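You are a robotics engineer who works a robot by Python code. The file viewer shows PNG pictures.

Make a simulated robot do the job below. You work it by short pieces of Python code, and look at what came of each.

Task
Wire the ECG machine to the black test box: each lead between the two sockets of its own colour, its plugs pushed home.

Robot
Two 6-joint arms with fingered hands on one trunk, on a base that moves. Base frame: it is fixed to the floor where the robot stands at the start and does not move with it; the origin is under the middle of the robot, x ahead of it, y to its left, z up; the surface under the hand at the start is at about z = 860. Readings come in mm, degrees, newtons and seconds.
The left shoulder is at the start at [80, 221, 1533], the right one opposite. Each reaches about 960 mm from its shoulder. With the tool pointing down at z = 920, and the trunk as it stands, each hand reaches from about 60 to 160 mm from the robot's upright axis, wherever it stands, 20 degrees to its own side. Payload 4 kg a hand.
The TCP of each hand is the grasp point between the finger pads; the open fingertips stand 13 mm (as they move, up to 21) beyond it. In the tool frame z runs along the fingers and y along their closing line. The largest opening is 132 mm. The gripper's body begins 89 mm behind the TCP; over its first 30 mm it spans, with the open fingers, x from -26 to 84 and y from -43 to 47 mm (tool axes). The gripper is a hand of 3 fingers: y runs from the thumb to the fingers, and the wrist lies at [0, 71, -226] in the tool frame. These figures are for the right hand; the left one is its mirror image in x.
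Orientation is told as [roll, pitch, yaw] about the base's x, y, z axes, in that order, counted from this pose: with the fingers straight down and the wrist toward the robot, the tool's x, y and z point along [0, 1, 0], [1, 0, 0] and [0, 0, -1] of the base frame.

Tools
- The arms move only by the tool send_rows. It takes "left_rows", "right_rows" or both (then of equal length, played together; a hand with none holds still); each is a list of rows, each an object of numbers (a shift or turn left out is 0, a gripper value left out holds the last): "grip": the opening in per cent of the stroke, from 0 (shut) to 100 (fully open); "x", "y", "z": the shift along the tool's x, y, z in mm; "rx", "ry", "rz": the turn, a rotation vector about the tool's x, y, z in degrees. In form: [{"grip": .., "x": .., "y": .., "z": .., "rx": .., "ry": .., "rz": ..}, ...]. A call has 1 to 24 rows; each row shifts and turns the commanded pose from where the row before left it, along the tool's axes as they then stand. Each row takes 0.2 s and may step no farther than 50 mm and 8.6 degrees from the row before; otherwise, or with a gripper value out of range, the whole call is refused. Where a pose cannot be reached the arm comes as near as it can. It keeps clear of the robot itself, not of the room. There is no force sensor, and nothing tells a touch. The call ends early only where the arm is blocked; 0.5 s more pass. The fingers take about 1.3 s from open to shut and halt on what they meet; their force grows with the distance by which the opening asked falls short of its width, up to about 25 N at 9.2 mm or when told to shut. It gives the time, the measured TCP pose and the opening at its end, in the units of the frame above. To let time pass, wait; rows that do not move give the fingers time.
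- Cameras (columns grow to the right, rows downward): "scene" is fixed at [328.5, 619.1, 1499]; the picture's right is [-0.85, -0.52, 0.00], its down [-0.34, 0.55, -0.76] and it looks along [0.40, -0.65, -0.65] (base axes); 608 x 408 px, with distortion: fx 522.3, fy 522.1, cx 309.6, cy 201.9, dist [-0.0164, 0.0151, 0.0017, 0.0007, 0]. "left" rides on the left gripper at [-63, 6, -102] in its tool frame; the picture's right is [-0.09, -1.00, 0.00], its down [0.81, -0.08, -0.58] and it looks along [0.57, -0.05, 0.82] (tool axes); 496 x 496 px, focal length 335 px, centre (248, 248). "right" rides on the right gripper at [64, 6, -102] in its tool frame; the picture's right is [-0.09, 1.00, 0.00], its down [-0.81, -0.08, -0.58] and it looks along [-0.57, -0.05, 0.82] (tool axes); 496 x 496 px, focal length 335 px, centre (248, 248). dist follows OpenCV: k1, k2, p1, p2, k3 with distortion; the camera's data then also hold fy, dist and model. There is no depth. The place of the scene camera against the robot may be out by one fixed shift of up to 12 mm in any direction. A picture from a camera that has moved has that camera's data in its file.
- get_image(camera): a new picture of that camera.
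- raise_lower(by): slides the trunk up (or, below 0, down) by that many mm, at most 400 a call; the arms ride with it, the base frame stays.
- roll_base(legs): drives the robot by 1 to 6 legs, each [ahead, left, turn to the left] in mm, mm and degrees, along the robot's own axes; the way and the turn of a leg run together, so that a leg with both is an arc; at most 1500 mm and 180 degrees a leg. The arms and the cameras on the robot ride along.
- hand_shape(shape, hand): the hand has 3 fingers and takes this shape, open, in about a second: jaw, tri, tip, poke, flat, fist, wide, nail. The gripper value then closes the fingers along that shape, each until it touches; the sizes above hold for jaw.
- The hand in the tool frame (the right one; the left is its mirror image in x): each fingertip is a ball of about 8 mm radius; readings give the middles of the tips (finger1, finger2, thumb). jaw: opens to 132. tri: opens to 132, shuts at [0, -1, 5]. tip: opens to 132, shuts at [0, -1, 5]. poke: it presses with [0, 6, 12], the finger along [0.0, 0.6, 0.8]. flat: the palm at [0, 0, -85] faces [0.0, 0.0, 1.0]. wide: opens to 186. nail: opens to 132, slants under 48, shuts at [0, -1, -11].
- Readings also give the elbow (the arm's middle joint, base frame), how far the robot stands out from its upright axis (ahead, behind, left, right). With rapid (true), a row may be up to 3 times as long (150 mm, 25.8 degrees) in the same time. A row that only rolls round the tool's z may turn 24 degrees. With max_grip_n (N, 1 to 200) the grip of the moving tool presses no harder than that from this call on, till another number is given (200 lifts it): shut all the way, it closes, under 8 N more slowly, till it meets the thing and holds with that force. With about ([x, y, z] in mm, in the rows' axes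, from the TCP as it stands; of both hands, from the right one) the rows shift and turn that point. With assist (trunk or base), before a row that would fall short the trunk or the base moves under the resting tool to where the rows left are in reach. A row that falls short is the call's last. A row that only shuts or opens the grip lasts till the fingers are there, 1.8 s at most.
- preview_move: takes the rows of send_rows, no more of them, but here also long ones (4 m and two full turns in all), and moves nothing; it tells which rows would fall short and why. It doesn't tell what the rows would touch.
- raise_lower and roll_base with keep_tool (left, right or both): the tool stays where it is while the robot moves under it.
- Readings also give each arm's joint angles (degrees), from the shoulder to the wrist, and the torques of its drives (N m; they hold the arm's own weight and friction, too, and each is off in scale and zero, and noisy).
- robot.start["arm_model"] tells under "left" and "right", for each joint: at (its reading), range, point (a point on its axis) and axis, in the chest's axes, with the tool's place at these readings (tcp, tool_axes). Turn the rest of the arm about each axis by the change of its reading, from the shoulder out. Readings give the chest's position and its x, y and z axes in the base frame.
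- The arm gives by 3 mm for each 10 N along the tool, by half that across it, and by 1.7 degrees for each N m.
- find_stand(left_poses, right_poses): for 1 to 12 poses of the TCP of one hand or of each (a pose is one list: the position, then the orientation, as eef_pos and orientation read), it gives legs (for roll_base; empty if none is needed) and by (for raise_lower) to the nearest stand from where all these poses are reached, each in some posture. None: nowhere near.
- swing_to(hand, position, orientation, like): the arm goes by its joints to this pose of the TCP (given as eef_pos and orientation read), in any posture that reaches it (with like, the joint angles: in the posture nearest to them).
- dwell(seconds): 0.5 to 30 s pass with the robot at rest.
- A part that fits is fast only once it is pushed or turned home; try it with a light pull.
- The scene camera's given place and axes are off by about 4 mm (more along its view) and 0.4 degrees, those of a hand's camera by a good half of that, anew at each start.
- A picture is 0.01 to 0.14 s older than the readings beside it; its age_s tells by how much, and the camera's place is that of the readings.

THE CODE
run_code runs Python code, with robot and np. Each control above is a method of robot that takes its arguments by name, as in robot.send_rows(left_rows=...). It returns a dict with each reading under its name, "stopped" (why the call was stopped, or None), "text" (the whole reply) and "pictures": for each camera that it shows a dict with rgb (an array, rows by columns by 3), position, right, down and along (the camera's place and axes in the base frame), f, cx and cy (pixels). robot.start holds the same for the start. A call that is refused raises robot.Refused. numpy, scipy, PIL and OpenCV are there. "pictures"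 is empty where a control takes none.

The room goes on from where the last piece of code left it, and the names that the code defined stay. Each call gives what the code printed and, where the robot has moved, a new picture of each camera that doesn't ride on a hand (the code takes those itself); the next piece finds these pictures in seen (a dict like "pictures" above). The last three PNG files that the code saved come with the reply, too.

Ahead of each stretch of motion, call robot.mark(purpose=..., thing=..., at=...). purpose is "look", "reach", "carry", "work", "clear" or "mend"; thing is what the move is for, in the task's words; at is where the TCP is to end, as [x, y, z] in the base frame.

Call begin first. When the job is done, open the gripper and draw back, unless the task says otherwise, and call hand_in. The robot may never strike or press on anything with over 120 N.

Request:
begin()

```text
The code runs in /workdir/runs/start0.
t: 0.0
left_eef_pos: [728.6, 220.3, 1001.8]
left_orientation: [0.1, -28.7, 0.0]
left_finger_gap: 132.0
left_shape: jaw
left_fingertips: [[-12.0, 74.1, 4.7], [12.0, 74.1, 5.1], [0.0, -74.7, 4.8]]
left_joint angles: [0.0, 36.6, 0.0, 56.8, 0.0, -104.6, 0.0]
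left_joint torques: [0.33, 24.61, -0.67, 4.51, 0.07, -0.29, -0.1]
left_elbow: [335.6, 219.2, 1253.2]
right_eef_pos: [655.5, -191.1, 985.0]
right_orientation: [0.0, 0.1, -0.1]
right_finger_gap: 131.7
right_shape: jaw
right_fingertips: [[11.8, 74.0, 5.2], [-12.9, 74.2, 5.3], [0.4, -75.1, 4.5]]
right_joint angles: [-2.7, 52.2, 0.0, 23.9, 1.9, -115.9, 2.9]
right_joint torques: [0.83, 22.0, 1.77, 6.41, 0.2, -0.46, 0.01]
right_elbow: [401.1, -206.7, 1331.3]
trunk travel left (down, up): [-785.0, 55.0]
robot x, y, heading: [0.6, -1.9, -0.1]
stands out: [807.0, 290.0, 293.0, 296.0]
chest position: [6.2, -0.6, 1532.6]
chest axes: [[1.0, 0.0, -0.0039], [0.0, 1.0, -0.0001], [0.0039, 0.0001, 1.0]]
at 0 s; pictures: scene
```

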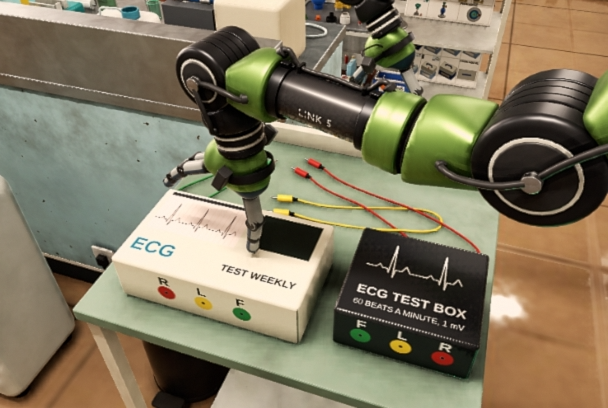

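```python
import numpy as np, json
from PIL import Image
print(robot.start.keys())
print({k:v for k,v in robot.start.items() if k not in ('pictures','text')})
P={}
for c in ['scene','left','right']:
    r=robot.get_image(camera=c)
    p=r['pictures'][c]; P[c]=p
    print(c,{k:v for k,v in p.items() if k!='rgb'})
    im=Image.fromarray(p['rgb']); im=im.resize((im.width*2,im.height*2),Image.LANCZOS); im.save(f'{c}0.png')
```

```text
dict_keys(['stopped', 'text', 't', 'left_eef_pos', 'left_orientation', 'left_finger_gap', 'left_shape', 'left_fingertips', 'left_joint angles', 'left_joint torques', 'left_elbow', 'right_eef_pos', 'right_orientation', 'right_finger_gap', 'right_shape', 'right_fingertips', 'right_joint angles', 'right_joint torques', 'right_elbow', 'trunk travel left (down, up)', 'robot x, y, heading', 'stands out', 'chest position', 'chest axes', 'pictures', 'arm_model'])
{'stopped': None, 't': 0.0, 'left_eef_pos': [728.6, 220.3, 1001.8], 'left_orientation': [0.1, -28.7, 0.0], 'left_finger_gap': 132.0, 'left_shape': 'jaw', 'left_fingertips': [[-12.0, 74.1, 4.7], [12.0, 74.1, 5.1], [0.0, -74.7, 4.8]], 'left_joint angles': [0.0, 36.6, 0.0, 56.8, 0.0, -104.6, 0.0], 'left_joint torques': [0.33, 24.61, -0.67, 4.51, 0.07, -0.29, -0.1], 'left_elbow': [335.6, 219.2, 1253.2], 'right_eef_pos': [655.5, -191.1, 985.0], 'right_orientation': [0.0, 0.1, -0.1], 'right_finger_gap': 131.7, 'right_shape': 'jaw', 'right_fingertips': [[11.8, 74.0, 5.2], [-12.9, 74.2, 5.3], [0.4, -75.1, 4.5]], 'right_joint angles': [-2.7, 52.2, 0.0, 23.9, 1.9, -115.9, 2.9], 'right_joint torques': [0.83, 22.0, 1.77, 6.41, 0.2, -0.46, 0.01], 'right_elbow': [401.1, -206.7, 1331.3], 'trunk travel left (down, up)': [-785.0, 55.0], 'robot x, y, heading': [0.6, -1.9, -0.1], 'stands out': [807.0, 290.0, 293.0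, 296.0], 'chest position': [6.2, -0.6, 1532.6], 'chest axes': [[1.0, 0.0, -0.0039], [0.0, 1.0, -0.0001], [0.0039, 0.0001, 1.0]], 'arm_model': {'left': {'at': [0.0, 36.62, 0.0, 56.77, 0.0, -104.58, 0.01], 'range': [[-107.0, 107.0], [-66.0, 124.0], [0.0, 0.0], [2.0, 147.0], [-164.0, 164.0], [-115.0, 115.0], [-172.0, 172.0]], 'point': [[73.7, 220.7, 104.1], [74.1, 220.7, 0.4], [141.5, 220.7, -89.6], [329.3, 220.7, -276.9], [440.9, 220.7, -307.9], [673.0, 220.7, -293.3], [659.7, 220.8, -362.0]], 'axis': [[-0.0039, -0.0001, 1.0], [0.0, -1.0, -0.0001], [0.0, 0.0, 0.0], [0.0, -1.0, -0.0001], [-0.998, 0.0, -0.0629], [0.0, -1.0, -0.0001], [0.1904, -0.0001, 0.9817]], 'slides': [False, False, False, False, False, False, False], 'tcp': [720.7, 220.8, -524.9], 'tool_axes': [[-0.0001, 1.0, 0.0001], [0.8744, 0.0001, 0.4852], [0.4852, 0.0002, -0.8744]]}, 'right': {'at': [-2.7, 52.15, 0.0, 23.94, 1.92, -115.93, 2.91], 'range': [[-107.0, 107.0], [-66.0, 124.0], [0.0, 0.0], [2.0, 147.0], [-164.0, 164.0], [-115.0, 115.0], [-172.0, 172.0]], 'point': [[73.7, -221.0, 104.0], [74.1, -221.0, 0.4], [163.1, -216.8, -68.3], [393.9, -205.9, -198.5], [491.2, -201.3, -261.2], [716.9, -190.7, -316.2], [672.2, -190.7, -370.1]], 'axis': [[0.0039, 0.0001, -1.0], [0.0471, -0.9989, 0.0001], [0.0, 0.0, 0.0], [0.0471, -0.9989, 0.0001], [0.9705, 0.0457, -0.2365], [0.0391, -0.9987, -0.0324], [-0.6382, 0.0, -0.7699]], 'slides': [False, False, False, False, False, False, False], 'tcp': [647.5, -190.7, -542.3], 'tool_axes': [[-0.0001, 1.0, 0.0001], [1.0, 0.0001, 0.006], [0.006, 0.0001, -1.0]]}}}
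scene {'position': array([ 328.5,  619.1, 1499. ]), 'right': array([-0.8524, -0.5229,  0.    ]), 'down': array([-0.3404,  0.5549, -0.7591]), 'along': array([ 0.3969, -0.647 , -0.651 ]), 'f': 522.3, 'cx': 309.6, 'cy': 201.9, 'fy': 522.1, 'dist': array([-0.0164,  0.0151,  0.0017,  0.0007,  0.    ]), 'model': 'radial', 'age_s': 0.135}
left {'position': array([ 684.7,  158.2, 1094. ]), 'right': array([-0.8745, -0.0926, -0.4762]), 'down': array([-0.3411,  0.8153,  0.4678]), 'along': array([ 0.3449,  0.5715, -0.7446]), 'f': 335.0, 'cx': 248.0, 'cy': 248.0, 'age_s': 0.136}
right {'position': array([ 661.1, -127.8, 1087.1]), 'right': array([ 9.956e-01, -9.410e-02, -9.000e-04]), 'down': array([-0.0766, -0.8153,  0.5739]), 'along': array([-0.0547, -0.5713, -0.8189]), 'f': 335.0, 'cx': 248.0, 'cy': 248.0, 'age_s': 0.119}
at 0 s; pictures: scene0.png, left0.png, right0.png
```

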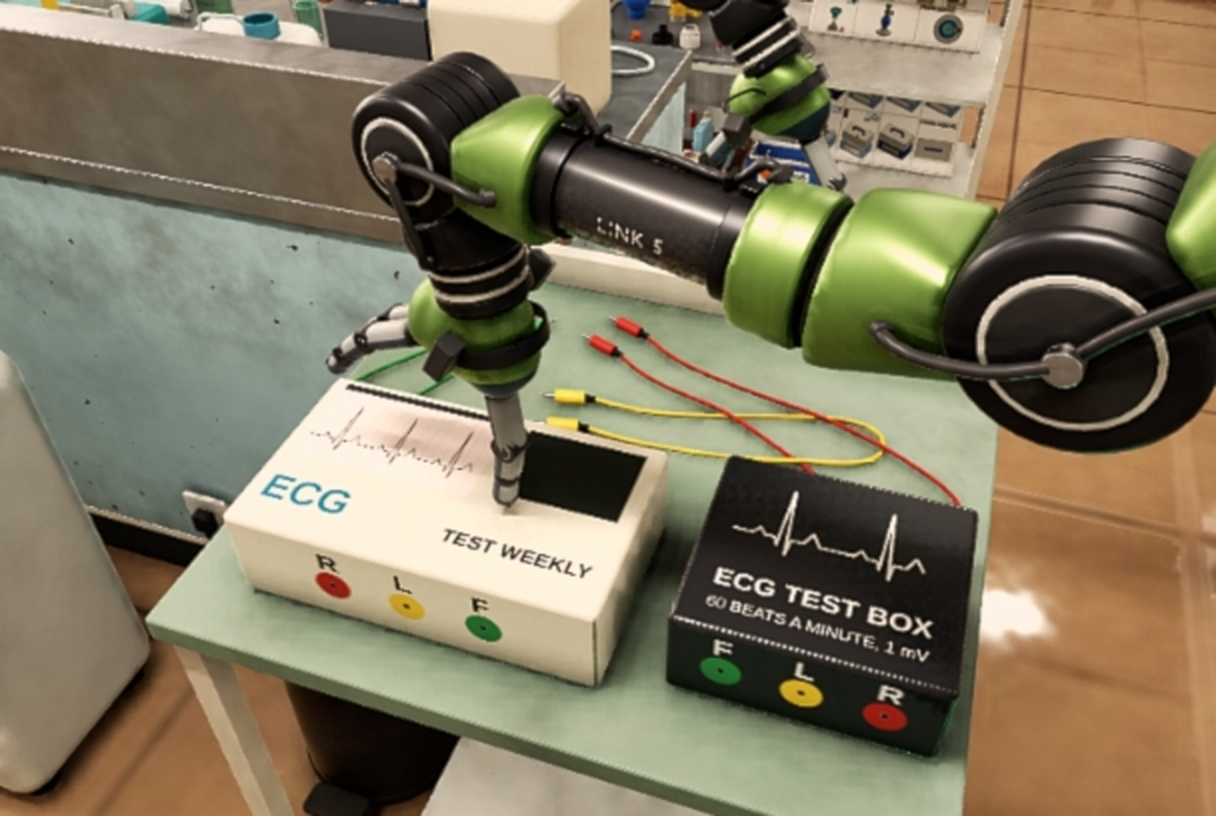

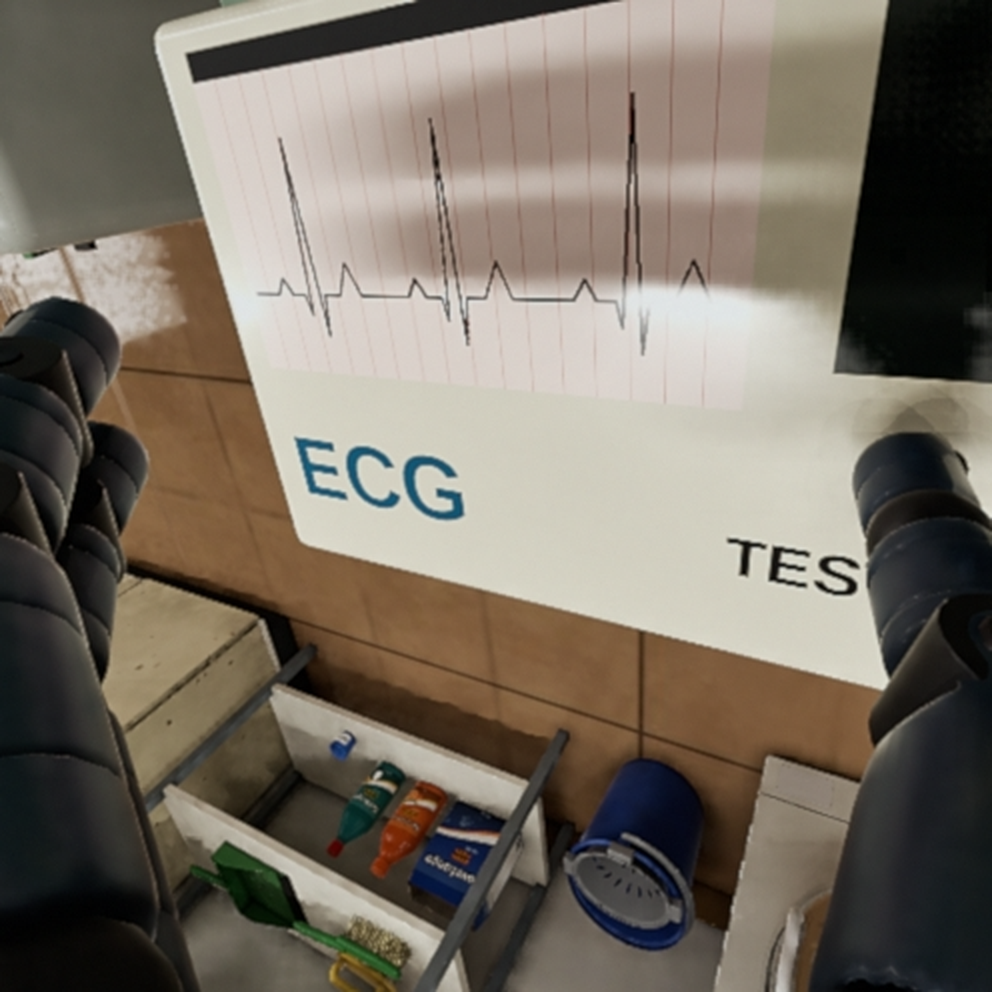

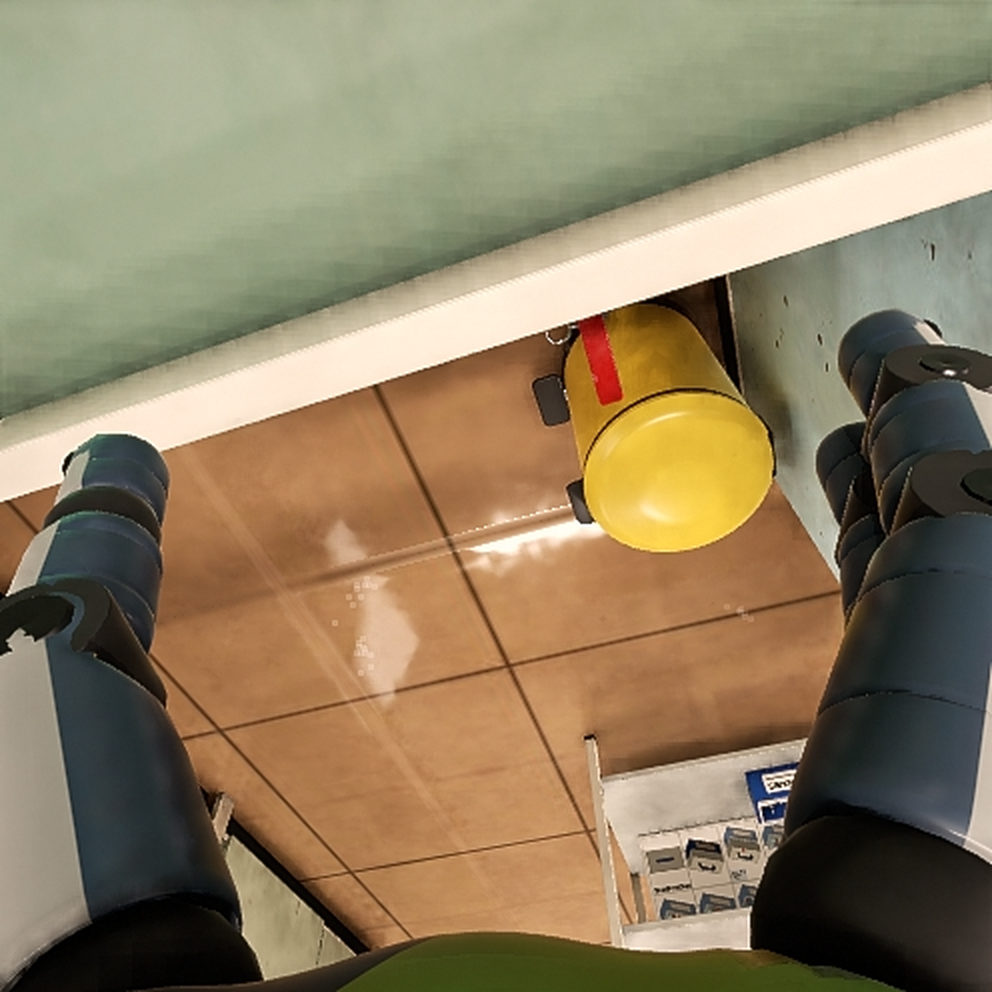

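```python
import cv2
def ray(p,u,v):
    K=np.array([[p['f'],0,p['cx']],[0,p.get('fy',p['f']),p['cy']],[0,0,1.]])
    d=p.get('dist',None)
    n=cv2.undistortPoints(np.array([[[u,v]]],float),K,None if d is None else np.array(d,float))[0,0]
    r=n[0]*np.array(p['right'])+n[1]*np.array(p['down'])+np.array(p['along'])
    return np.array(p['position'],float), r/np.linalg.norm(r)
def onz(p,u,v,z):
    o,r=ray(p,u,v); return o+r*(z-o[2])/r[2]
def proj(p,X):
    X=np.atleast_2d(np.array(X,float))-np.array(p['position'])
    c=np.stack([X@np.array(p['right']),X@np.array(p['down']),X@np.array(p['along'])],1)
    K=np.array([[p['f'],0,p['cx']],[0,p.get('fy',p['f']),p['cy']],[0,0,1.]])
    d=p.get('dist',np.zeros(5))
    return cv2.projectPoints(c,np.zeros(3),np.zeros(3),K,np.array(d,float))[0][:,0]
def crop(p,x0,y0,x1,y1,s,name):
    im=Image.fromarray(p['rgb']).crop((x0,y0,x1,y1)); im=im.resize((im.width*s,im.height*s),Image.BICUBIC); im.save(name)
S=P['scene']
np.set_printoptions(precision=1,suppress=True)
for n,(u,v) in dict(tFL=(148,620),tFR=(965,800),tBR=(997,428),ecgBL=(252,588),ecgBR=(598,686),ecgBack=(663,530),tbBL=(668,682),tbBR=(936,756),red1=(628,326),red2=(603,345),y1=(570,397),y2=(563,423),rail=(560,282),rail2=(720,313),yloop=(884,445),rloop=(958,503)).items():
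    print(n,onz(S,u/2,v/2,860))
crop(S,160,130,400,260,5,'a.png')
crop(S,60,240,330,380,5,'b.png')
crop(S,300,180,520,400,5,'c.png')
```

```text
tFL [891.5 385.7 860. ]
tFR [318.5 204.3 860. ]
tBR [ 405.4 -168.2  860. ]
ecgBL [847.2 322.1 860. ]
ecgBR [569. 256. 860.]
ecgBack [603.9 101.3 860. ]
tbBL [528.1 226.9 860. ]
tbBR [345.  183.4 860. ]
red1 [ 774.7 -125.6  860. ]
red2 [779.5 -84.9 860. ]
y1 [763.   -0.1 860. ]
y2 [748.   34.2 860. ]
rail [ 879.6 -156.   860. ]
rail2 [ 704.6 -195.6  860. ]
yloop [485.6 -92.  860. ]
rloop [406.2 -56.2 860. ]
at 0 s; pictures: a.png, b.png, c.png
```

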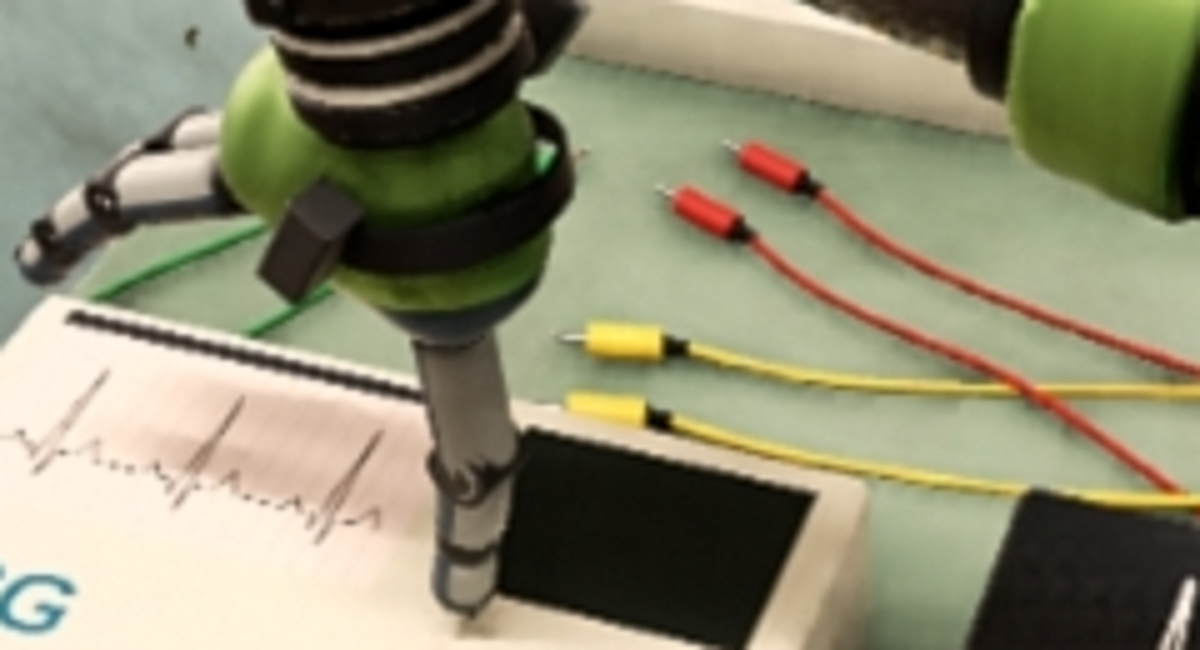

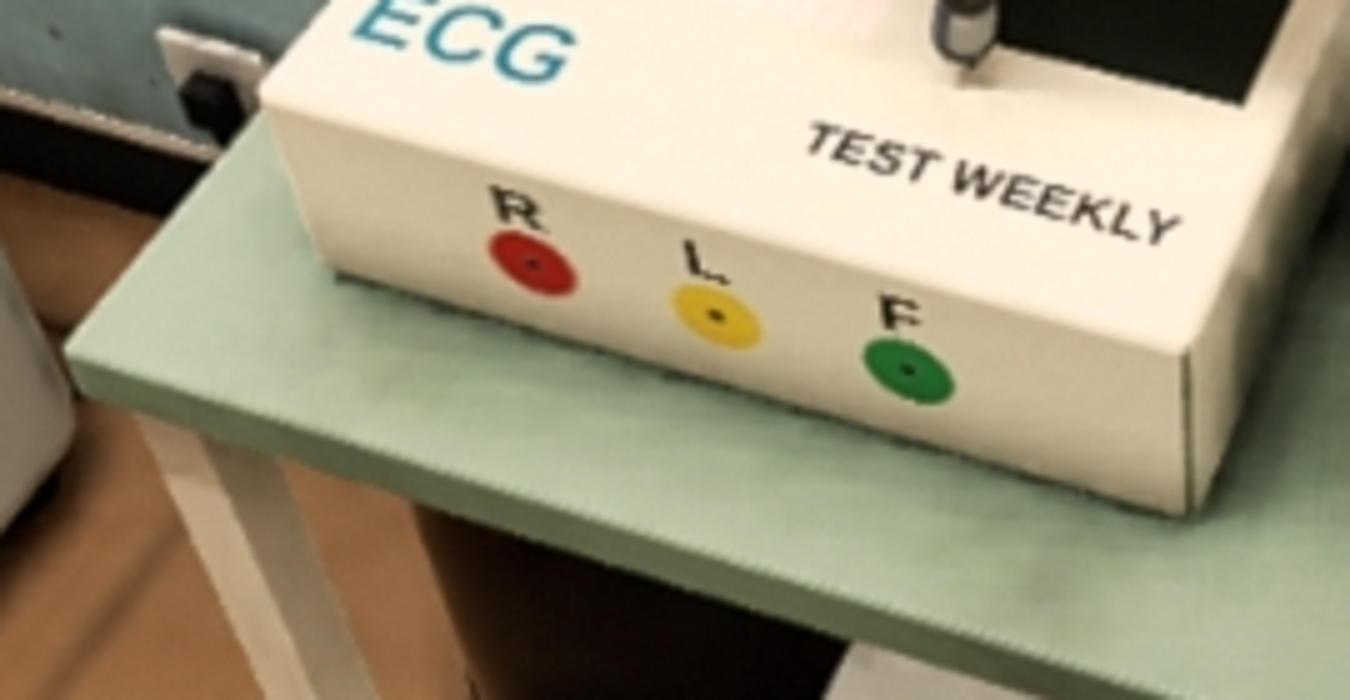

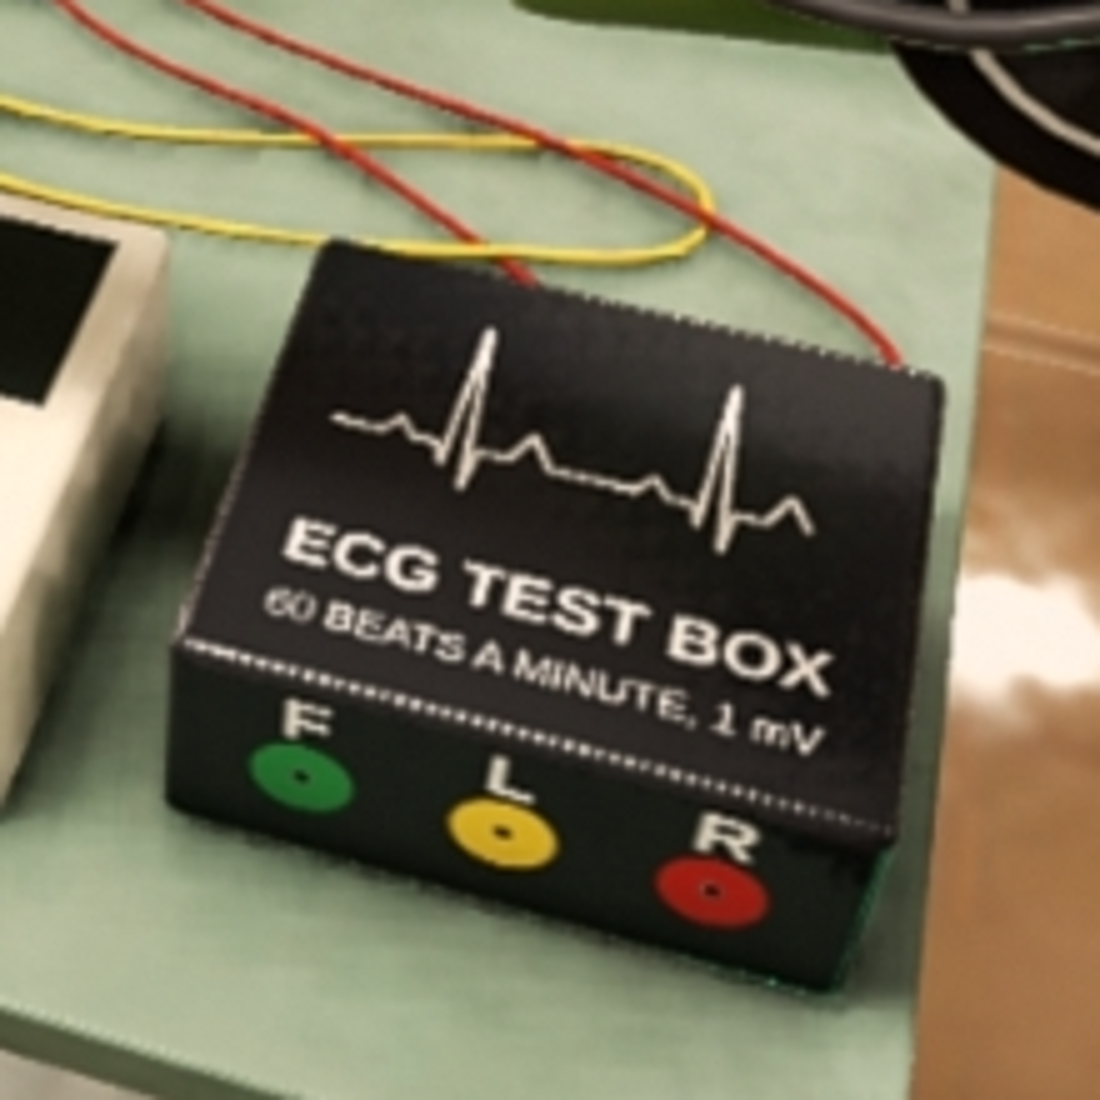

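```python
from scipy.spatial.transform import Rotation as Rot
from scipy.optimize import least_squares
AM=robot.start['arm_model']
R0=np.array([[0,1,0],[1,0,0],[0,0,-1.]]).T
def ori2R(o): return Rot.from_euler('xyz',o,degrees=True).as_matrix()@R0
def R2ori(R): return Rot.from_matrix(R@R0.T).as_euler('xyz',degrees=True)
print(ori2R([0.1,-28.7,0]).T.round(3).tolist())
def rotm(ax,a):
    ax=np.array(ax,float); n=np.linalg.norm(ax)
    if n<1e-6: return np.eye(3)
    x,y,z=ax/n; K=np.array([[0,-z,y],[z,0,-x],[-y,x,0]]); a=np.radians(a)
    return np.eye(3)+np.sin(a)*K+(1-np.cos(a))*K@K
def fk(h,q,pts=False):
    m=AM[h]; R=np.eye(3); t=np.zeros(3); out=[]
    for i in range(7):
        p=np.array(m['point'][i]); out.append(R@p+t)
        Ri=rotm(m['axis'][i],q[i]-m['at'][i])
        t=t+R@(p-Ri@p); R=R@Ri
    pos=R@np.array(m['tcp'])+t; Rt=R@np.array(m['tool_axes']).T
    return (pos,Rt,out) if pts else (pos,Rt)
IDX=[0,1,3,4,5,6]
def ik(h,pos,R,chest,q0,head=0):
    Rc=rotm([0,0,1],head)
    pc=Rc.T@(np.array(pos,float)-chest); Rr=Rc.T@R
    lo=np.array(AM[h]['range'])[IDX,0]-1.0; hi=np.array(AM[h]['range'])[IDX,1]+1.0
    def f(x):
        q=np.zeros(7); q[IDX]=x; p,Rt=fk(h,q)
        return np.r_[p-pc,300*Rot.from_matrix(Rt@Rr.T).as_rotvec()]
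    x0=np.clip(np.array(q0,float)[IDX],lo+.1,hi-.1)
    s=least_squares(f,x0,bounds=(lo,hi),max_nfev=60)
    q=np.zeros(7); q[IDX]=s.x
    return q,np.linalg.norm(s.fun)
def onplane(p,u,v,p0,n):
    o,r=ray(p,u,v); return o+r*((np.array(p0)-o)@n)/(r@n)
# ECG face
a=onz(S,60+338/5,240+280/5,860); b=onz(S,60+1190/5,240+517/5,860)
d=(a-b)/np.linalg.norm(a-b); n=np.array([-d[1],d[0],0]); print(a,b,np.degrees(np.arctan2(d[1],d[0])))
for nm,(u,v) in dict(R=(532,263),L=(716,316),F=(908,370),tl=(263,100),tr=(1187,350)).items(): print(nm,onplane(S,60+u/5-.5,240+v/5-.5,a,n))
a=onz(S,300+168/5,180+803/5,860); b=onz(S,300+835/5,180+992/5,860)
d=(a-b)/np.linalg.norm(a-b); n=np.array([-d[1],d[0],0]); print(a,b,np.degrees(np.arctan2(d[1],d[0])))
for nm,(u,v) in dict(F=(301,776),L=(502,832),R=(711,890),tl=(175,642),tr=(893,840)).items(): print(nm,onplane(S,300+u/5-.5,180+v/5-.5,a,n))
print('table',[onz(S,u,v,860) for u,v in [(73.5,310),(250,373),(340,402),(482,405),(498,215),(183,182)]])
L=P['left'];Rr=P['right']
print('floor left',[onz(L,u/2,v/2,0) for u,v in [(310,650),(560,830),(640,770),(770,760),(260,620)]])
print('rail',[onz(Rr,u/2,v/2,860) for u,v in [(0,417),(990,82)]])
print('floor scene',[onz(S,u/2,v/2,0) for u,v in [(150,660),(40,790),(330,800)]])
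```

```text
[[-0.001, 1.0, 0.002], [0.877, -0.0, 0.48], [0.48, 0.002, -0.877]]
[842.1 323.7 860. ] [569.9 257.3 860. ] 13.693789720097419
R [769.4 305.9 897.2]
L [711.2 291.8 895.6]
F [652.5 277.5 894.7]
tl [846.8 324.8 941. ]
tr [570.2 257.4 937.4]
[528.9 226.6 860. ] [345.9 184.7 860. ] 12.921971479666485
F [493.2 218.5 890.9]
L [438.6 205.9 890.7]
R [383.8 193.4 890.7]
tl [529.9 226.9 934.4]
tr [346.1 184.7 932.1]
table [array([892.1, 386.1, 860. ]), array([600.3, 331.2, 860. ]), array([475.6, 303.8, 860. ]), array([316.9, 211.4, 860. ]), array([ 405.4, -165. ,  860. ]), array([962.3,  63. , 860. ])]
floor left [array([1788.2, 1858.3,    0. ]), array([ 864.1, 2062. ,    0. ]), array([ 713.8, 1634.9,    0. ]), array([ 471.5, 1396.9,    0. ]), array([2000.8, 1842.9,    0. ])]
rail [array([ 460.5, -231.8,  860. ]), array([ 801.7, -154.3,  860. ])]
floor scene [array([1576.9,  126.9,    0. ]), array([1527.2,  377.6,    0. ]), array([1133.1,  154.5,    0. ])]
at 0 s; pictures: none, as the robot has not moved
```

```python
SOCK=dict(eR=[769.4,305.9,896],eL=[711.2,291.8,895.6],eF=[652.5,277.5,895],tF=[493.2,218.5,891],tL=[438.6,205.9,891],tR=[383.8,193.4,891])
TH=13.3
U=np.array([np.cos(np.radians(TH)),np.sin(np.radians(TH)),0]); W=np.array([-U[1],U[0],0])
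def Rg(yaw,roll=0,tilt=0):
    # yaw about base z; roll about tool x; tilt about tool y
    return rotm([0,0,1],yaw)@R0@rotm([1,0,0],roll)@rotm([0,1,0],tilt)
q0=robot.start['right_joint angles']
import itertools,time
def test(bx,by,dz,head,poses,h='right'):
    chest=np.array([bx+6,by,1532.6+dz]); res=[]
    for nm,p,R in poses:
        best=None
        for qq in (q0,[0,40,0,60,40,-80,-60],[0,40,0,60,-40,-80,60]):
            q,e=ik(h,p,R,chest,qq,head)
            if best is None or e<best[1]: best=(q,e)
            if e<.5: break
        res.append((nm,round(best[1],1),best[0][IDX].round(0).tolist()))
    return res
for roll in (0,-15):
  poses=[(k,np.array(v)+25*W,Rg(TH,roll)) for k,v in SOCK.items()]
  if roll==0: poses+=[('red',[775,-126,870],Rg(100)),('yel',[763,0,870],Rg(115)),('green',[860,-80,870],Rg(-50))]
  print(Rg(TH,roll)[:,2])
  for st in [(0,0,0,0),(-30,200,0,0),(-30,200,-100,0),(-50,350,0,0),(0,450,0,-20)]:
    print(roll,st)
    for r in test(*st,poses): print('   ',r)
```

```text
[ 0.  0. -1.]
0 (0, 0, 0, 0)
    ('eR', np.float64(248.9), [-37.0, 58.0, 12.0, 15.0, -82.0, 20.0])
    ('eL', np.float64(208.1), [-39.0, 57.0, 12.0, 16.0, -84.0, 21.0])
    ('eF', np.float64(168.3), [-41.0, 56.0, 12.0, 17.0, -87.0, 23.0])
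    ('tF', np.float64(58.8), [-45.0, 52.0, 12.0, 20.0, -92.0, 28.0])
    ('tL', np.float64(27.1), [-48.0, 50.0, 12.0, 22.0, -94.0, 30.0])
    ('tR', np.float64(0.0), [-51.0, 43.0, 23.0, 24.0, -99.0, 35.0])
    ('red', np.float64(89.1), [-13.0, 51.0, 12.0, -44.0, -63.0, -66.0])
    ('yel', np.float64(97.0), [-23.0, 51.0, 12.0, -45.0, -60.0, -69.0])
    ('green', np.float64(178.3), [-7.0, 54.0, 12.0, 33.0, -74.0, 45.0])
0 (-30, 200, 0, 0)
    ('eR', np.float64(190.1), [-25.0, 57.0, 12.0, 8.0, -88.0, 10.0])
    ('eL', np.float64(147.6), [-26.0, 56.0, 12.0, 8.0, -91.0, 11.0])
    ('eF', np.float64(105.9), [-27.0, 54.0, 12.0, 9.0, -94.0, 12.0])
    ('tF', np.float64(0.0), [-29.0, 40.0, 29.0, 11.0, -108.0, 15.0])
    ('tL', np.float64(10.9), [-31.0, 27.0, 51.0, 13.0, -116.0, 19.0])
    ('tR', np.float64(31.9), [-33.0, 16.0, 65.0, 15.0, -116.0, 23.0])
    ('red', np.float64(98.9), [4.0, 51.0, 12.0, -48.0, -53.0, -77.0])
    ('yel', np.float64(81.1), [-7.0, 50.0, 12.0, -48.0, -51.0, -80.0])
    ('green', np.float64(201.0), [7.0, 55.0, 12.0, 26.0, -78.0, 34.0])
0 (-30, 200, -100, 0)
    ('eR', np.float64(156.9), [-25.0, 63.0, 12.0, 8.0, -97.0, 11.0])
    ('eL', np.float64(113.2), [-26.0, 62.0, 12.0, 9.0, -101.0, 12.0])
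    ('eF', np.float64(70.0), [-27.0, 61.0, 12.0, 9.0, -104.0, 13.0])
    ('tF', np.float64(47.0), [-29.0, 50.0, 23.0, 11.0, -116.0, 17.0])
    ('tL', np.float64(84.9), [-31.0, 50.0, 19.0, 12.0, -116.0, 18.0])
    ('tR', np.float64(108.6), [-35.0, 8.0, 85.0, 17.0, -116.0, 29.0])
    ('red', np.float64(56.6), [3.0, 58.0, 12.0, -44.0, -61.0, -84.0])
    ('yel', np.float64(37.9), [-7.0, 57.0, 12.0, -44.0, -59.0, -88.0])
    ('green', np.float64(164.6), [7.0, 61.0, 12.0, 26.0, -86.0, 38.0])
0 (-50, 350, 0, 0)
    ('eR', np.float64(165.8), [-15.0, 56.0, 12.0, 1.0, -90.0, 2.0])
    ('eL', np.float64(122.9), [-15.0, 55.0, 12.0, 1.0, -93.0, 2.0])
    ('eF', np.float64(80.8), [-15.0, 53.0, 12.0, 1.0, -96.0, 2.0])
    ('tF', np.float64(7.8), [-14.0, 30.0, 45.0, 0.0, -116.0, 1.0])
    ('tL', np.float64(37.1), [-14.0, 20.0, 57.0, 1.0, -116.0, 1.0])
    ('tR', np.float64(53.9), [-14.0, 7.0, 75.0, 1.0, -116.0, 1.0])
    ('red', np.float64(131.7), [15.0, 52.0, 12.0, -50.0, -44.0, -84.0])
    ('yel', np.float64(95.3), [6.0, 51.0, 12.0, -49.0, -43.0, -89.0])
    ('green', np.float64(238.2), [16.0, 56.0, 12.0, 21.0, -79.0, 27.0])
0 (0, 450, 0, -20)
    ('eR', np.float64(173.9), [-29.0, 56.0, 12.0, -3.0, -90.0, -4.0])
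    ('eL', np.float64(131.0), [-28.0, 55.0, 12.0, -3.0, -93.0, -4.0])
    ('eF', np.float64(88.8), [-28.0, 53.0, 12.0, -3.0, -96.0, -5.0])
    ('tF', np.float64(0.0), [-24.0, 33.0, 42.0, -6.0, -115.0, -10.0])
    ('tL', np.float64(27.1), [-23.0, 23.0, 54.0, -7.0, -116.0, -11.0])
    ('tR', np.float64(46.5), [-22.0, 11.0, 71.0, -8.0, -116.0, -14.0])
    ('red', np.float64(174.3), [1.0, 53.0, 12.0, -51.0, -39.0, -87.0])
    ('yel', np.float64(128.3), [-7.0, 52.0, 12.0, 130.0, 37.0, 87.0])
    ('green', np.float64(280.9), [1.0, 57.0, 12.0, 18.0, -77.0, 23.0])
[ 0.3  0.1 -1. ]
-15 (0, 0, 0, 0)
    ('eR', np.float64(211.6), [-39.0, 57.0, 12.0, 11.0, -73.0, 20.0])
    ('eL', np.float64(170.3), [-40.0, 56.0, 12.0, 12.0, -75.0, 22.0])
    ('eF', np.float64(130.2), [-42.0, 55.0, 12.0, 12.0, -77.0, 24.0])
    ('tF', np.float64(20.4), [-48.0, 51.0, 12.0, 14.0, -82.0, 30.0])
    ('tL', np.float64(0.0), [-51.0, 39.0, 34.0, 15.0, -93.0, 36.0])
    ('tR', np.float64(0.0), [-55.0, 27.0, 54.0, 17.0, -100.0, 42.0])
-15 (-30, 200, 0, 0)
    ('eR', np.float64(148.6), [-26.0, 55.0, 12.0, 6.0, -78.0, 11.0])
    ('eL', np.float64(105.3), [-27.0, 54.0, 12.0, 6.0, -80.0, 12.0])
    ('eF', np.float64(62.8), [-28.0, 53.0, 12.0, 6.0, -83.0, 13.0])
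    ('tF', np.float64(0.0), [-31.0, 23.0, 60.0, 8.0, -107.0, 18.0])
    ('tL', np.float64(0.0), [-33.0, 14.0, 74.0, 9.0, -111.0, 21.0])
    ('tR', np.float64(0.0), [-36.0, 5.0, 85.0, 10.0, -113.0, 24.0])
-15 (-30, 200, -100, 0)
    ('eR', np.float64(112.6), [-26.0, 62.0, 12.0, 5.0, -87.0, 11.0])
    ('eL', np.float64(68.2), [-27.0, 61.0, 12.0, 6.0, -90.0, 13.0])
    ('eF', np.float64(24.4), [-28.0, 60.0, 12.0, 6.0, -94.0, 14.0])
    ('tF', np.float64(38.2), [-31.0, 21.0, 75.0, 9.0, -116.0, 21.0])
    ('tL', np.float64(51.8), [-34.0, 10.0, 89.0, 10.0, -116.0, 24.0])
    ('tR', np.float64(56.6), [-37.0, 1.0, 101.0, 11.0, -116.0, 28.0])
-15 (-50, 350, 0, 0)
    ('eR', np.float64(122.8), [-15.0, 55.0, 12.0, 1.0, -80.0, 2.0])
    ('eL', np.float64(79.0), [-15.0, 53.0, 12.0, 1.0, -83.0, 2.0])
    ('eF', np.float64(36.0), [-16.0, 52.0, 12.0, 1.0, -85.0, 2.0])
    ('tF', np.float64(0.0), [-14.0, 16.0, 71.0, 0.0, -112.0, 1.0])
    ('tL', np.float64(0.0), [-14.0, 7.0, 83.0, 0.0, -115.0, 1.0])
    ('tR', np.float64(1.5), [-14.0, -2.0, 93.0, 1.0, -116.0, 1.0])
-15 (0, 450, 0, -20)
    ('eR', np.float64(131.2), [-29.0, 55.0, 12.0, -2.0, -79.0, -4.0])
    ('eL', np.float64(87.4), [-28.0, 54.0, 12.0, -2.0, -82.0, -4.0])
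    ('eF', np.float64(44.4), [-28.0, 52.0, 12.0, -2.0, -85.0, -5.0])
    ('tF', np.float64(0.0), [-23.0, 19.0, 66.0, -4.0, -110.0, -11.0])
    ('tL', np.float64(0.0), [-22.0, 10.0, 79.0, -5.0, -114.0, -12.0])
    ('tR', np.float64(0.0), [-21.0, 1.0, 90.0, -6.0, -115.0, -14.0])
at 0 s; pictures: none, as the robot has not moved
```

```python
for nm,(u,v) in dict(gpin=(585,151),gplug=(545,158),c1a=(95,298),c1b=(262,227),c2a=(245,335),c2b=(330,290),r1tip=(724,143),r1f=(743,153),r1b=(802,183),r1e=(820,192),r2tip=(655,189),r2f=(676,198),r2b=(735,228),y1tip=(557,339),y1f=(587,340),y1b=(663,345),y1e=(688,348),y2f=(567,410),y2b=(645,414),y2e=(670,420)).items():
    print(nm,onz(S,160+u/5-.5,130+v/5-.5,867))
# zero-config geometry
for h in ('left','right'):
    p,R,pts=fk(h,np.zeros(7),True); print(h,p,R.round(2).tolist(),np.array(pts))
    print('wrist in tool',R.T@(pts[5]-p))
```

```text
gpin [841.4 -87.  867. ]
gplug [852.6 -74.4 867. ]
c1a [947.8  90.1 867. ]
c1b [921.8  22.  867. ]
c2a [884.4  77.2 867. ]
c2b [873.9  39.2 867. ]
r1tip [ 795.7 -121.6  867. ]
r1f [ 785.3 -119.7  867. ]
r1b [ 754.2 -114.7  867. ]
r1e [ 745.  -113.3  867. ]
r2tip [802.7 -80.2 867. ]
r2f [792.2 -79.6 867. ]
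r2b [761.6 -75.2 867. ]
y1tip [782.7  17.7 867. ]
y1f [772.8  12.3 867. ]
y1b [746.9  -0.2 867. ]
y1e [738.   -3.7 867. ]
y2f [756.7  48.8 867. ]
y2b [731.3  35.8 867. ]
y2e [721.8  33.8 867. ]
left [ 168.6  220.8 -934.5] [[0.0, 0.76, 0.65], [1.0, -0.0, 0.0], [0.0, 0.65, -0.76]] [[  73.7  220.7  104.1]
 [  74.1  220.7    0.4]
 [  74.5  220.7 -112. ]
 [ 113.5  220.7 -374.4]
 [  76.   220.7 -484. ]
 [  76.8  220.7 -716.5]
 [  77.1  220.8 -786.5]]
wrist in tool [  -0.1   70.7 -225.7]
right [ 168.7 -220.9 -934.6] [[-0.0, 0.76, 0.65], [1.0, 0.0, 0.0], [0.0, 0.65, -0.76]] [[  73.7 -221.   104. ]
 [  74.1 -221.     0.4]
 [  74.5 -221.  -112.1]
 [ 113.5 -220.9 -374.4]
 [  76.  -220.9 -484.1]
 [  77.  -220.9 -716.6]
 [  77.2 -220.9 -786.6]]
wrist in tool [   0.    70.8 -225.7]
at 0 s; pictures: none, as the robot has not moved
```

```python
GEO={}
for h in ('left','right'):
    p,R,pts=fk(h,np.zeros(7),True)
    m=AM[h]
    # axes at zero config
    axes=[];Rr=np.eye(3)
    for i in range(7):
        axes.append(Rr@np.array(m['axis'][i])); Rr=Rr@rotm(m['axis'][i],-m['at'][i])
    GEO[h]=dict(p=p,R=R,pts=np.array(pts),axes=np.array(axes),wt=R.T@(pts[5]-p))
    print(h,np.round(axes,2).tolist())
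def aik(h,pos,R,chest,head=0):
    """closed form; returns list of (q, margin)"""
    g=GEO[h]; Rc=rotm([0,0,1],head)
    pc=Rc.T@(np.array(pos,float)-chest); Rr=Rc.T@R
    w=pc+Rr@g['wt']; s=g['pts'][1]; d=w-s
    az=np.degrees(np.arctan2(d[1],d[0])); r=np.hypot(d[0],d[1]); z=d[2]
    e=g['pts'][3]-s; f=g['pts'][5]-g['pts'][3]
    L1=np.hypot(e[0],e[2]);L2=np.hypot(f[0],f[2]);a1=np.arctan2(e[0],-e[2]);a2=np.arctan2(f[0],-f[2])
    D=np.hypot(r,z); c=(D*D-L1*L1-L2*L2)/(2*L1*L2)
    if abs(c)>1: return []
    b=np.arccos(c); q3=np.degrees(b+a1-a2)
    q1=np.degrees(np.arctan2(r,-z)-np.arctan2(L2*np.sin(b),L1+L2*np.cos(b))-a1)
    sg=np.sign(g['axes'][0][2]); q0=az*sg
    R3=rotm([0,0,1],az)@rotm([0,-1,0],q1+q3)
    M=R3.T@Rr@g['R'].T   # = Rz(s4 q4) R-y(q5) Rz(s6 q6)
    out=[]
    s4=np.sign(g['axes'][4][2]); s6=np.sign(g['axes'][6][2])
    A,B,C=Rot.from_matrix(M).as_euler('ZYZ',degrees=True)
    wrap=lambda x:(x+180)%360-180
    for a,bb,cc in ((A,B,C),(wrap(A+180),-B,wrap(C+180))):
        q=np.array([q0,q1,0,q3,a*s4,-bb,cc*s6]); rg=np.array(AM[h]['range'])
        mg=np.minimum(q-rg[:,0],rg[:,1]-q); mg[3]=min(mg[3],q3-20); mg=mg[IDX].min()
        out.append((q,mg))
    return out
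ch=np.array(robot.start['chest position'])
for h in ('left','right'):
    print(aik(h,robot.start[h+'_eef_pos'],ori2R(robot.start[h+'_orientation']),ch))
```

```text
left [[-0.0, -0.0, 1.0], [0.0, -1.0, -0.0], [0.0, 0.0, 0.0], [-0.0, -1.0, -0.0], [-0.0, -0.0, 1.0], [0.0, -1.0, -0.0], [-0.0, -0.0, 1.0]]
right [[0.0, 0.0, -1.0], [-0.0, -1.0, -0.0], [0.0, 0.0, 0.0], [-0.0, -1.0, -0.0], [0.0, 0.0, -1.0], [0.0, -1.0, -0.0], [0.0, 0.0, -1.0]]
[(array([  -0. ,   37.4,    0. ,   54.5,   -0.1, -103.4,    0.1]), np.float64(11.588113361967643)), (array([  -0. ,   37.4,    0. ,   54.5,  179.9,  103.4, -179.9]), np.float64(-15.931756297206505))]
[]
at 0 s; pictures: none, as the robot has not moved
```

```python
def yawfor(h,pin): return pin-90 if h=='left' else pin+90
PICK=dict(r1=([770,-117,872],-9),r2=([777,-77,872],-8),y1=([760,6,872],26),y2=([744,42,872],27),g1=([852,-74,872],-130),g2=([830,-40,872],-125))
def best(h,p,R,base,head,dz):
    chest=np.array([base[0],base[1],1528+dz])+6*np.array([np.cos(np.radians(head)),np.sin(np.radians(head)),0])
    s=aik(h,p,R,chest,head)
    if not s: return None,-99
    return max(s,key=lambda t:t[1])
t0=time.time()
for h in ('left','right'):
    res=[]
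    poses=[(k,np.array(v)+35*W,Rg(yawfor(h,TH-90))) for k,v in SOCK.items()]+[(k,v[0],Rg(yawfor(h,v[1]))) for k,v in PICK.items()]
    for bw in range(-300,500,100):
        base=0*U+bw*W
        for head in (range(-70,20,15) if h=='left' else range(0,100,15)):
            for dz in (0,-100,-200,-300):
                m=[best(h,p,R,base,head,dz)[1] for k,p,R in poses]
                res.append((sum(x>3 for x in m),round(sorted(m)[0]),bw,head,dz,[k for (k,_,_),x in zip(poses,m) if x<=3]))
    res.sort(key=lambda t:(-t[0],-t[1]))
    print(h)
    for r in res[:14]: print(r)
print(time.time()-t0)
```

```text
left
(np.int64(12), 7, -300, 5, -200, [])
(np.int64(12), 7, -200, -25, -100, [])
(np.int64(12), 5, -200, -10, -100, [])
(np.int64(12), 5, -100, -25, -100, [])
(np.int64(12), 4, -300, -25, -100, [])
(np.int64(11), 0, -100, -40, 0, ['tR'])
(np.int64(11), -99, -300, -25, 0, ['eR'])
(np.int64(11), -99, -300, -10, -100, ['eR'])
(np.int64(10), 2, 0, -40, -100, ['eR', 'y2'])
(np.int64(10), 1, -300, -10, -200, ['y1', 'y2'])
(np.int64(10), 0, -100, -40, -100, ['tR', 'y2'])
(np.int64(10), -1, -300, -25, -200, ['y1', 'y2'])
(np.int64(10), -3, -200, -10, -200, ['y1', 'y2'])
(np.int64(10), -5, -300, 5, -300, ['y1', 'y2'])
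right
(np.int64(7), -99, -300, 90, 0, ['eR', 'eL', 'eF', 'g1', 'g2'])
(np.int64(7), -99, -200, 60, 0, ['eR', 'eL', 'eF', 'g1', 'g2'])
(np.int64(7), -99, -200, 75, 0, ['eR', 'eL', 'eF', 'g1', 'g2'])
(np.int64(6), -99, -300, 75, 0, ['eR', 'eL', 'eF', 'tF', 'g1', 'g2'])
(np.int64(6), -99, -200, 75, -100, ['eR', 'eL', 'eF', 'tF', 'tL', 'tR'])
(np.int64(6), -99, -100, 45, 0, ['eR', 'eL', 'eF', 'r2', 'g1', 'g2'])
(np.int64(5), -99, -200, 45, -100, ['eR', 'eL', 'eF', 'tL', 'tR', 'g1', 'g2'])
(np.int64(5), -99, -100, 60, -100, ['eR', 'eL', 'eF', 'tF', 'tL', 'tR', 'g1'])
(np.int64(5), -99, -100, 75, -100, ['eR', 'eL', 'eF', 'tF', 'tL', 'tR', 'g1'])
(np.int64(5), -99, -100, 90, 0, ['eR', 'eL', 'tF', 'tL', 'tR', 'g1', 'g2'])
(np.int64(4), -99, -300, 60, -100, ['eR', 'eL', 'eF', 'tF', 'r1', 'r2', 'g1', 'g2'])
(np.int64(4), -99, -300, 75, -100, ['eR', 'eL', 'eF', 'tF', 'tL', 'tR', 'r1', 'r2'])
(np.int64(4), -99, -300, 90, -100, ['eR', 'eL', 'eF', 'tF', 'tL', 'tR', 'r1', 'r2'])
(np.int64(4), -99, -200, 90, 0, ['eR', 'eL', 'eF', 'tF', 'tL', 'tR', 'g1', 'g2'])
0.4683103561401367
at 0 s; pictures: none, as the robot has not moved
```

```python
h='left'
for tilt in (0,20):
    res=[]
    poses=[(k,np.array(v)+35*W,Rg(yawfor(h,TH-90),0,tilt)) for k,v in SOCK.items()]+[(k,v[0],Rg(yawfor(h,v[1]),0,tilt)) for k,v in PICK.items()]
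    print(poses[0][2].T.round(2).tolist())
    for bw in range(-350,50,50):
        base=0*U+bw*W
        for head in range(-40,20,5):
            for dz in (0,-50,-100,-150,-200,-250):
                m=[best(h,p,R,base,head,dz)[1] for k,p,R in poses]
                res.append((round(sorted(m)[0]),bw,head,dz))
    res.sort(key=lambda t:(-t[0]))
    print(res[:16])
    for st in [res[0][1:],(-200,-10,-150)]:
        print(st)
        base=st[0]*W; head=st[1]; chest=np.array([base[0],base[1],1528+st[2]])+6*np.array([np.cos(np.radians(head)),np.sin(np.radians(head)),0])
        for k,p,R in poses:
            print('  ',k,[(q[IDX].round(0).tolist(),round(m)) for q,m in aik(h,p,R,chest,head)])
print('floor right',[onz(Rr,u/2,v/2,0) for u,v in [(590,740),(215,800),(560,400),(735,280),(780,480)]]) if isinstance(Rr,dict) else print([onz(P['right'],u/2,v/2,0) for u,v in [(590,740),(215,800),(560,400),(735,280),(780,480)]])
```

```text
[[0.23, -0.97, 0.0], [-0.97, -0.23, 0.0], [0.0, 0.0, -1.0]]
[(14, -200, -25, -50), (12, -250, -10, -100), (12, -150, -25, -50), (11, -250, -15, -100), (11, -200, -20, -50), (11, -150, -30, -50), (10, -300, -20, -100), (10, -100, -35, -50), (10, -50, -40, -50), (9, -250, -20, -100), (9, -200, -15, -100), (8, -300, -5, -150), (8, -250, -25, -50), (8, -250, -25, -100), (8, -200, -20, -100), (7, -300, -10, -150)]
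(-200, -25, -50)
   eR [([61.0, 38.0, 43.0, 21.0, -46.0, 147.0], 23), ([61.0, 38.0, 43.0, -159.0, 46.0, -33.0], 5)]
   eL [([64.0, 26.0, 64.0, 20.0, -54.0, 148.0], 24), ([64.0, 26.0, 64.0, -160.0, 54.0, -32.0], 4)]
   eF [([67.0, 16.0, 78.0, 21.0, -60.0, 147.0], 25), ([67.0, 16.0, 78.0, -159.0, 60.0, -33.0], 5)]
   tF [([77.0, -7.0, 106.0, 26.0, -68.0, 138.0], 30), ([77.0, -7.0, 106.0, -154.0, 68.0, -42.0], 10)]
   tL [([84.0, -14.0, 112.0, 30.0, -70.0, 131.0], 23), ([84.0, -14.0, 112.0, -150.0, 70.0, -49.0], 14)]
   tR [([93.0, -19.0, 116.0, 33.0, -74.0, 122.0], 14), ([93.0, -19.0, 116.0, -147.0, 74.0, -58.0], 14)]
   r1 [([9.0, 33.0, 48.0, -40.0, -88.0, -79.0], 27), ([9.0, 33.0, 48.0, 140.0, 88.0, 101.0], 24)]
   r2 [([13.0, 32.0, 49.0, -40.0, -86.0, -82.0], 29), ([13.0, 32.0, 49.0, 140.0, 86.0, 98.0], 24)]
   y1 [([22.0, 36.0, 44.0, -35.0, -100.0, -61.0], 15), ([22.0, 36.0, 44.0, 145.0, 100.0, 119.0], 15)]
   y2 [([26.0, 32.0, 51.0, -36.0, -100.0, -65.0], 15), ([26.0, 32.0, 51.0, 144.0, 100.0, 115.0], 15)]
   g1 [([25.0, 37.0, 41.0, 33.0, -50.0, 125.0], 21), ([25.0, 37.0, 41.0, -147.0, 50.0, -55.0], 17)]
   g2 [([28.0, 31.0, 52.0, 30.0, -53.0, 130.0], 32), ([28.0, 31.0, 52.0, -150.0, 53.0, -50.0], 14)]
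(-200, -10, -150)
   eR [([41.0, 40.0, 57.0, 13.0, -59.0, 160.0], 12), ([41.0, 40.0, 57.0, -167.0, 59.0, -20.0], -3)]
   eL [([43.0, 29.0, 75.0, 13.0, -66.0, 160.0], 12), ([43.0, 29.0, 75.0, -167.0, 66.0, -20.0], -3)]
   eF [([45.0, 20.0, 89.0, 14.0, -72.0, 159.0], 13), ([45.0, 20.0, 89.0, -166.0, 72.0, -21.0], -2)]
   tF [([52.0, -4.0, 119.0, 18.0, -80.0, 154.0], 18), ([52.0, -4.0, 119.0, -162.0, 80.0, -26.0], 2)]
   tL [([57.0, -11.0, 126.0, 21.0, -81.0, 149.0], 21), ([57.0, -11.0, 126.0, -159.0, 81.0, -31.0], 5)]
   tR [([65.0, -18.0, 132.0, 25.0, -83.0, 143.0], 15), ([65.0, -18.0, 132.0, -155.0, 83.0, -37.0], 9)]
   r1 [([-8.0, 43.0, 48.0, -40.0, -96.0, -83.0], 19), ([-8.0, 43.0, 48.0, 140.0, 96.0, 97.0], 19)]
   r2 [([-4.0, 42.0, 49.0, -40.0, -95.0, -86.0], 20), ([-4.0, 42.0, 49.0, 140.0, 95.0, 94.0], 20)]
   y1 [([4.0, 44.0, 45.0, -36.0, -110.0, -64.0], 5), ([4.0, 44.0, 45.0, 144.0, 110.0, 116.0], 5)]
   y2 [([7.0, 40.0, 53.0, -37.0, -111.0, -68.0], 4), ([7.0, 40.0, 53.0, 143.0, 111.0, 112.0], 4)]
   g1 [([7.0, 45.0, 43.0, 27.0, -57.0, 135.0], 23), ([7.0, 45.0, 43.0, -153.0, 57.0, -45.0], 11)]
   g2 [([9.0, 39.0, 55.0, 24.0, -61.0, 140.0], 32), ([9.0, 39.0, 55.0, -156.0, 61.0, -40.0], 8)]
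[[0.22, -0.91, 0.34], [-0.97, -0.23, 0.0], [0.08, -0.33, -0.94]]
[(10, -250, -20, -150), (6, -250, -20, -200), (6, -250, -15, -200), (6, -200, -25, -150), (6, -200, -20, -150), (6, -150, -25, -150), (4, -300, -5, -250), (4, -100, -30, -150), (3, -200, -25, -200), (3, -200, -20, -200), (3, -200, -15, -200), (2, -300, -10, -250), (2, -250, -25, -150), (2, -250, -25, -200), (2, -150, -30, -150), (2, -50, -35, -150)]
(-250, -20, -150)
   eR [([65.0, 52.0, 32.0, 40.0, -61.0, 143.0], 12), ([65.0, 52.0, 32.0, -140.0, 61.0, -37.0], 12)]
   eL [([68.0, 38.0, 58.0, 38.0, -72.0, 149.0], 23), ([68.0, 38.0, 58.0, -142.0, 72.0, -31.0], 22)]
   eF [([71.0, 29.0, 74.0, 38.0, -79.0, 150.0], 22), ([71.0, 29.0, 74.0, -142.0, 79.0, -30.0], 22)]
   tF [([83.0, 8.0, 104.0, 42.0, -93.0, 147.0], 22), ([83.0, 8.0, 104.0, -138.0, 93.0, -33.0], 22)]
   tL [([89.0, 3.0, 110.0, 44.0, -98.0, 143.0], 17), ([89.0, 3.0, 110.0, -136.0, 98.0, -37.0], 17)]
   tR [([97.0, -1.0, 115.0, 46.0, -103.0, 139.0], 10), ([97.0, -1.0, 115.0, -134.0, 103.0, -41.0], 10)]
   r1 [([7.0, 17.0, 88.0, -42.0, -89.0, -84.0], 26), ([7.0, 17.0, 88.0, 138.0, 89.0, 96.0], 26)]
   r2 [([11.0, 17.0, 88.0, -41.0, -86.0, -86.0], 29), ([11.0, 17.0, 88.0, 139.0, 86.0, 94.0], 25)]
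   y1 [([17.0, 21.0, 82.0, -45.0, -104.0, -65.0], 11), ([17.0, 21.0, 82.0, 135.0, 104.0, 115.0], 11)]
   y2 [([21.0, 19.0, 85.0, -45.0, -103.0, -68.0], 12), ([21.0, 19.0, 85.0, 135.0, 103.0, 112.0], 12)]
   g1 [([28.0, 50.0, 32.0, 44.0, -71.0, 128.0], 12), ([28.0, 50.0, 32.0, -136.0, 71.0, -52.0], 12)]
   g2 [([32.0, 42.0, 47.0, 42.0, -75.0, 134.0], 27), ([32.0, 42.0, 47.0, -138.0, 75.0, -46.0], 26)]
(-200, -10, -150)
   eR [([47.0, 47.0, 41.0, 35.0, -60.0, 153.0], 19), ([47.0, 47.0, 41.0, -145.0, 60.0, -27.0], 19)]
   eL [([50.0, 35.0, 64.0, 34.0, -70.0, 157.0], 15), ([50.0, 35.0, 64.0, -146.0, 70.0, -23.0], 18)]
   eF [([53.0, 25.0, 79.0, 34.0, -76.0, 158.0], 14), ([53.0, 25.0, 79.0, -146.0, 76.0, -22.0], 18)]
   tF [([62.0, 2.0, 110.0, 37.0, -88.0, 156.0], 16), ([62.0, 2.0, 110.0, -143.0, 88.0, -24.0], 21)]
   tL [([68.0, -4.0, 117.0, 40.0, -92.0, 152.0], 20), ([68.0, -4.0, 117.0, -140.0, 92.0, -28.0], 23)]
   tR [([76.0, -10.0, 123.0, 42.0, -96.0, 146.0], 19), ([76.0, -10.0, 123.0, -138.0, 96.0, -34.0], 19)]
   r1 [([-9.0, 27.0, 72.0, -43.0, -89.0, -75.0], 26), ([-9.0, 27.0, 72.0, 137.0, 89.0, 105.0], 26)]
   r2 [([-5.0, 27.0, 73.0, -42.0, -87.0, -78.0], 28), ([-5.0, 27.0, 73.0, 138.0, 87.0, 102.0], 26)]
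   y1 [([-0.0, 30.0, 67.0, -44.0, -105.0, -56.0], 10), ([-0.0, 30.0, 67.0, 136.0, 105.0, 124.0], 10)]
   y2 [([3.0, 27.0, 73.0, -45.0, -105.0, -59.0], 10), ([3.0, 27.0, 73.0, 135.0, 105.0, 121.0], 10)]
   g1 []
   g2 [([15.0, 55.0, 21.0, 45.0, -61.0, 131.0], 1), ([15.0, 55.0, 21.0, -135.0, 61.0, -49.0], 1)]
[array([  762.8, -1698.5,     0. ]), array([ -326.4, -1884.2,     0. ]), array([ 723.1, -686.9,    0. ]), array([1013.1, -498. ,    0. ]), array([1142.9, -900. ,    0. ])]
at 0 s; pictures: none, as the robot has not moved
```

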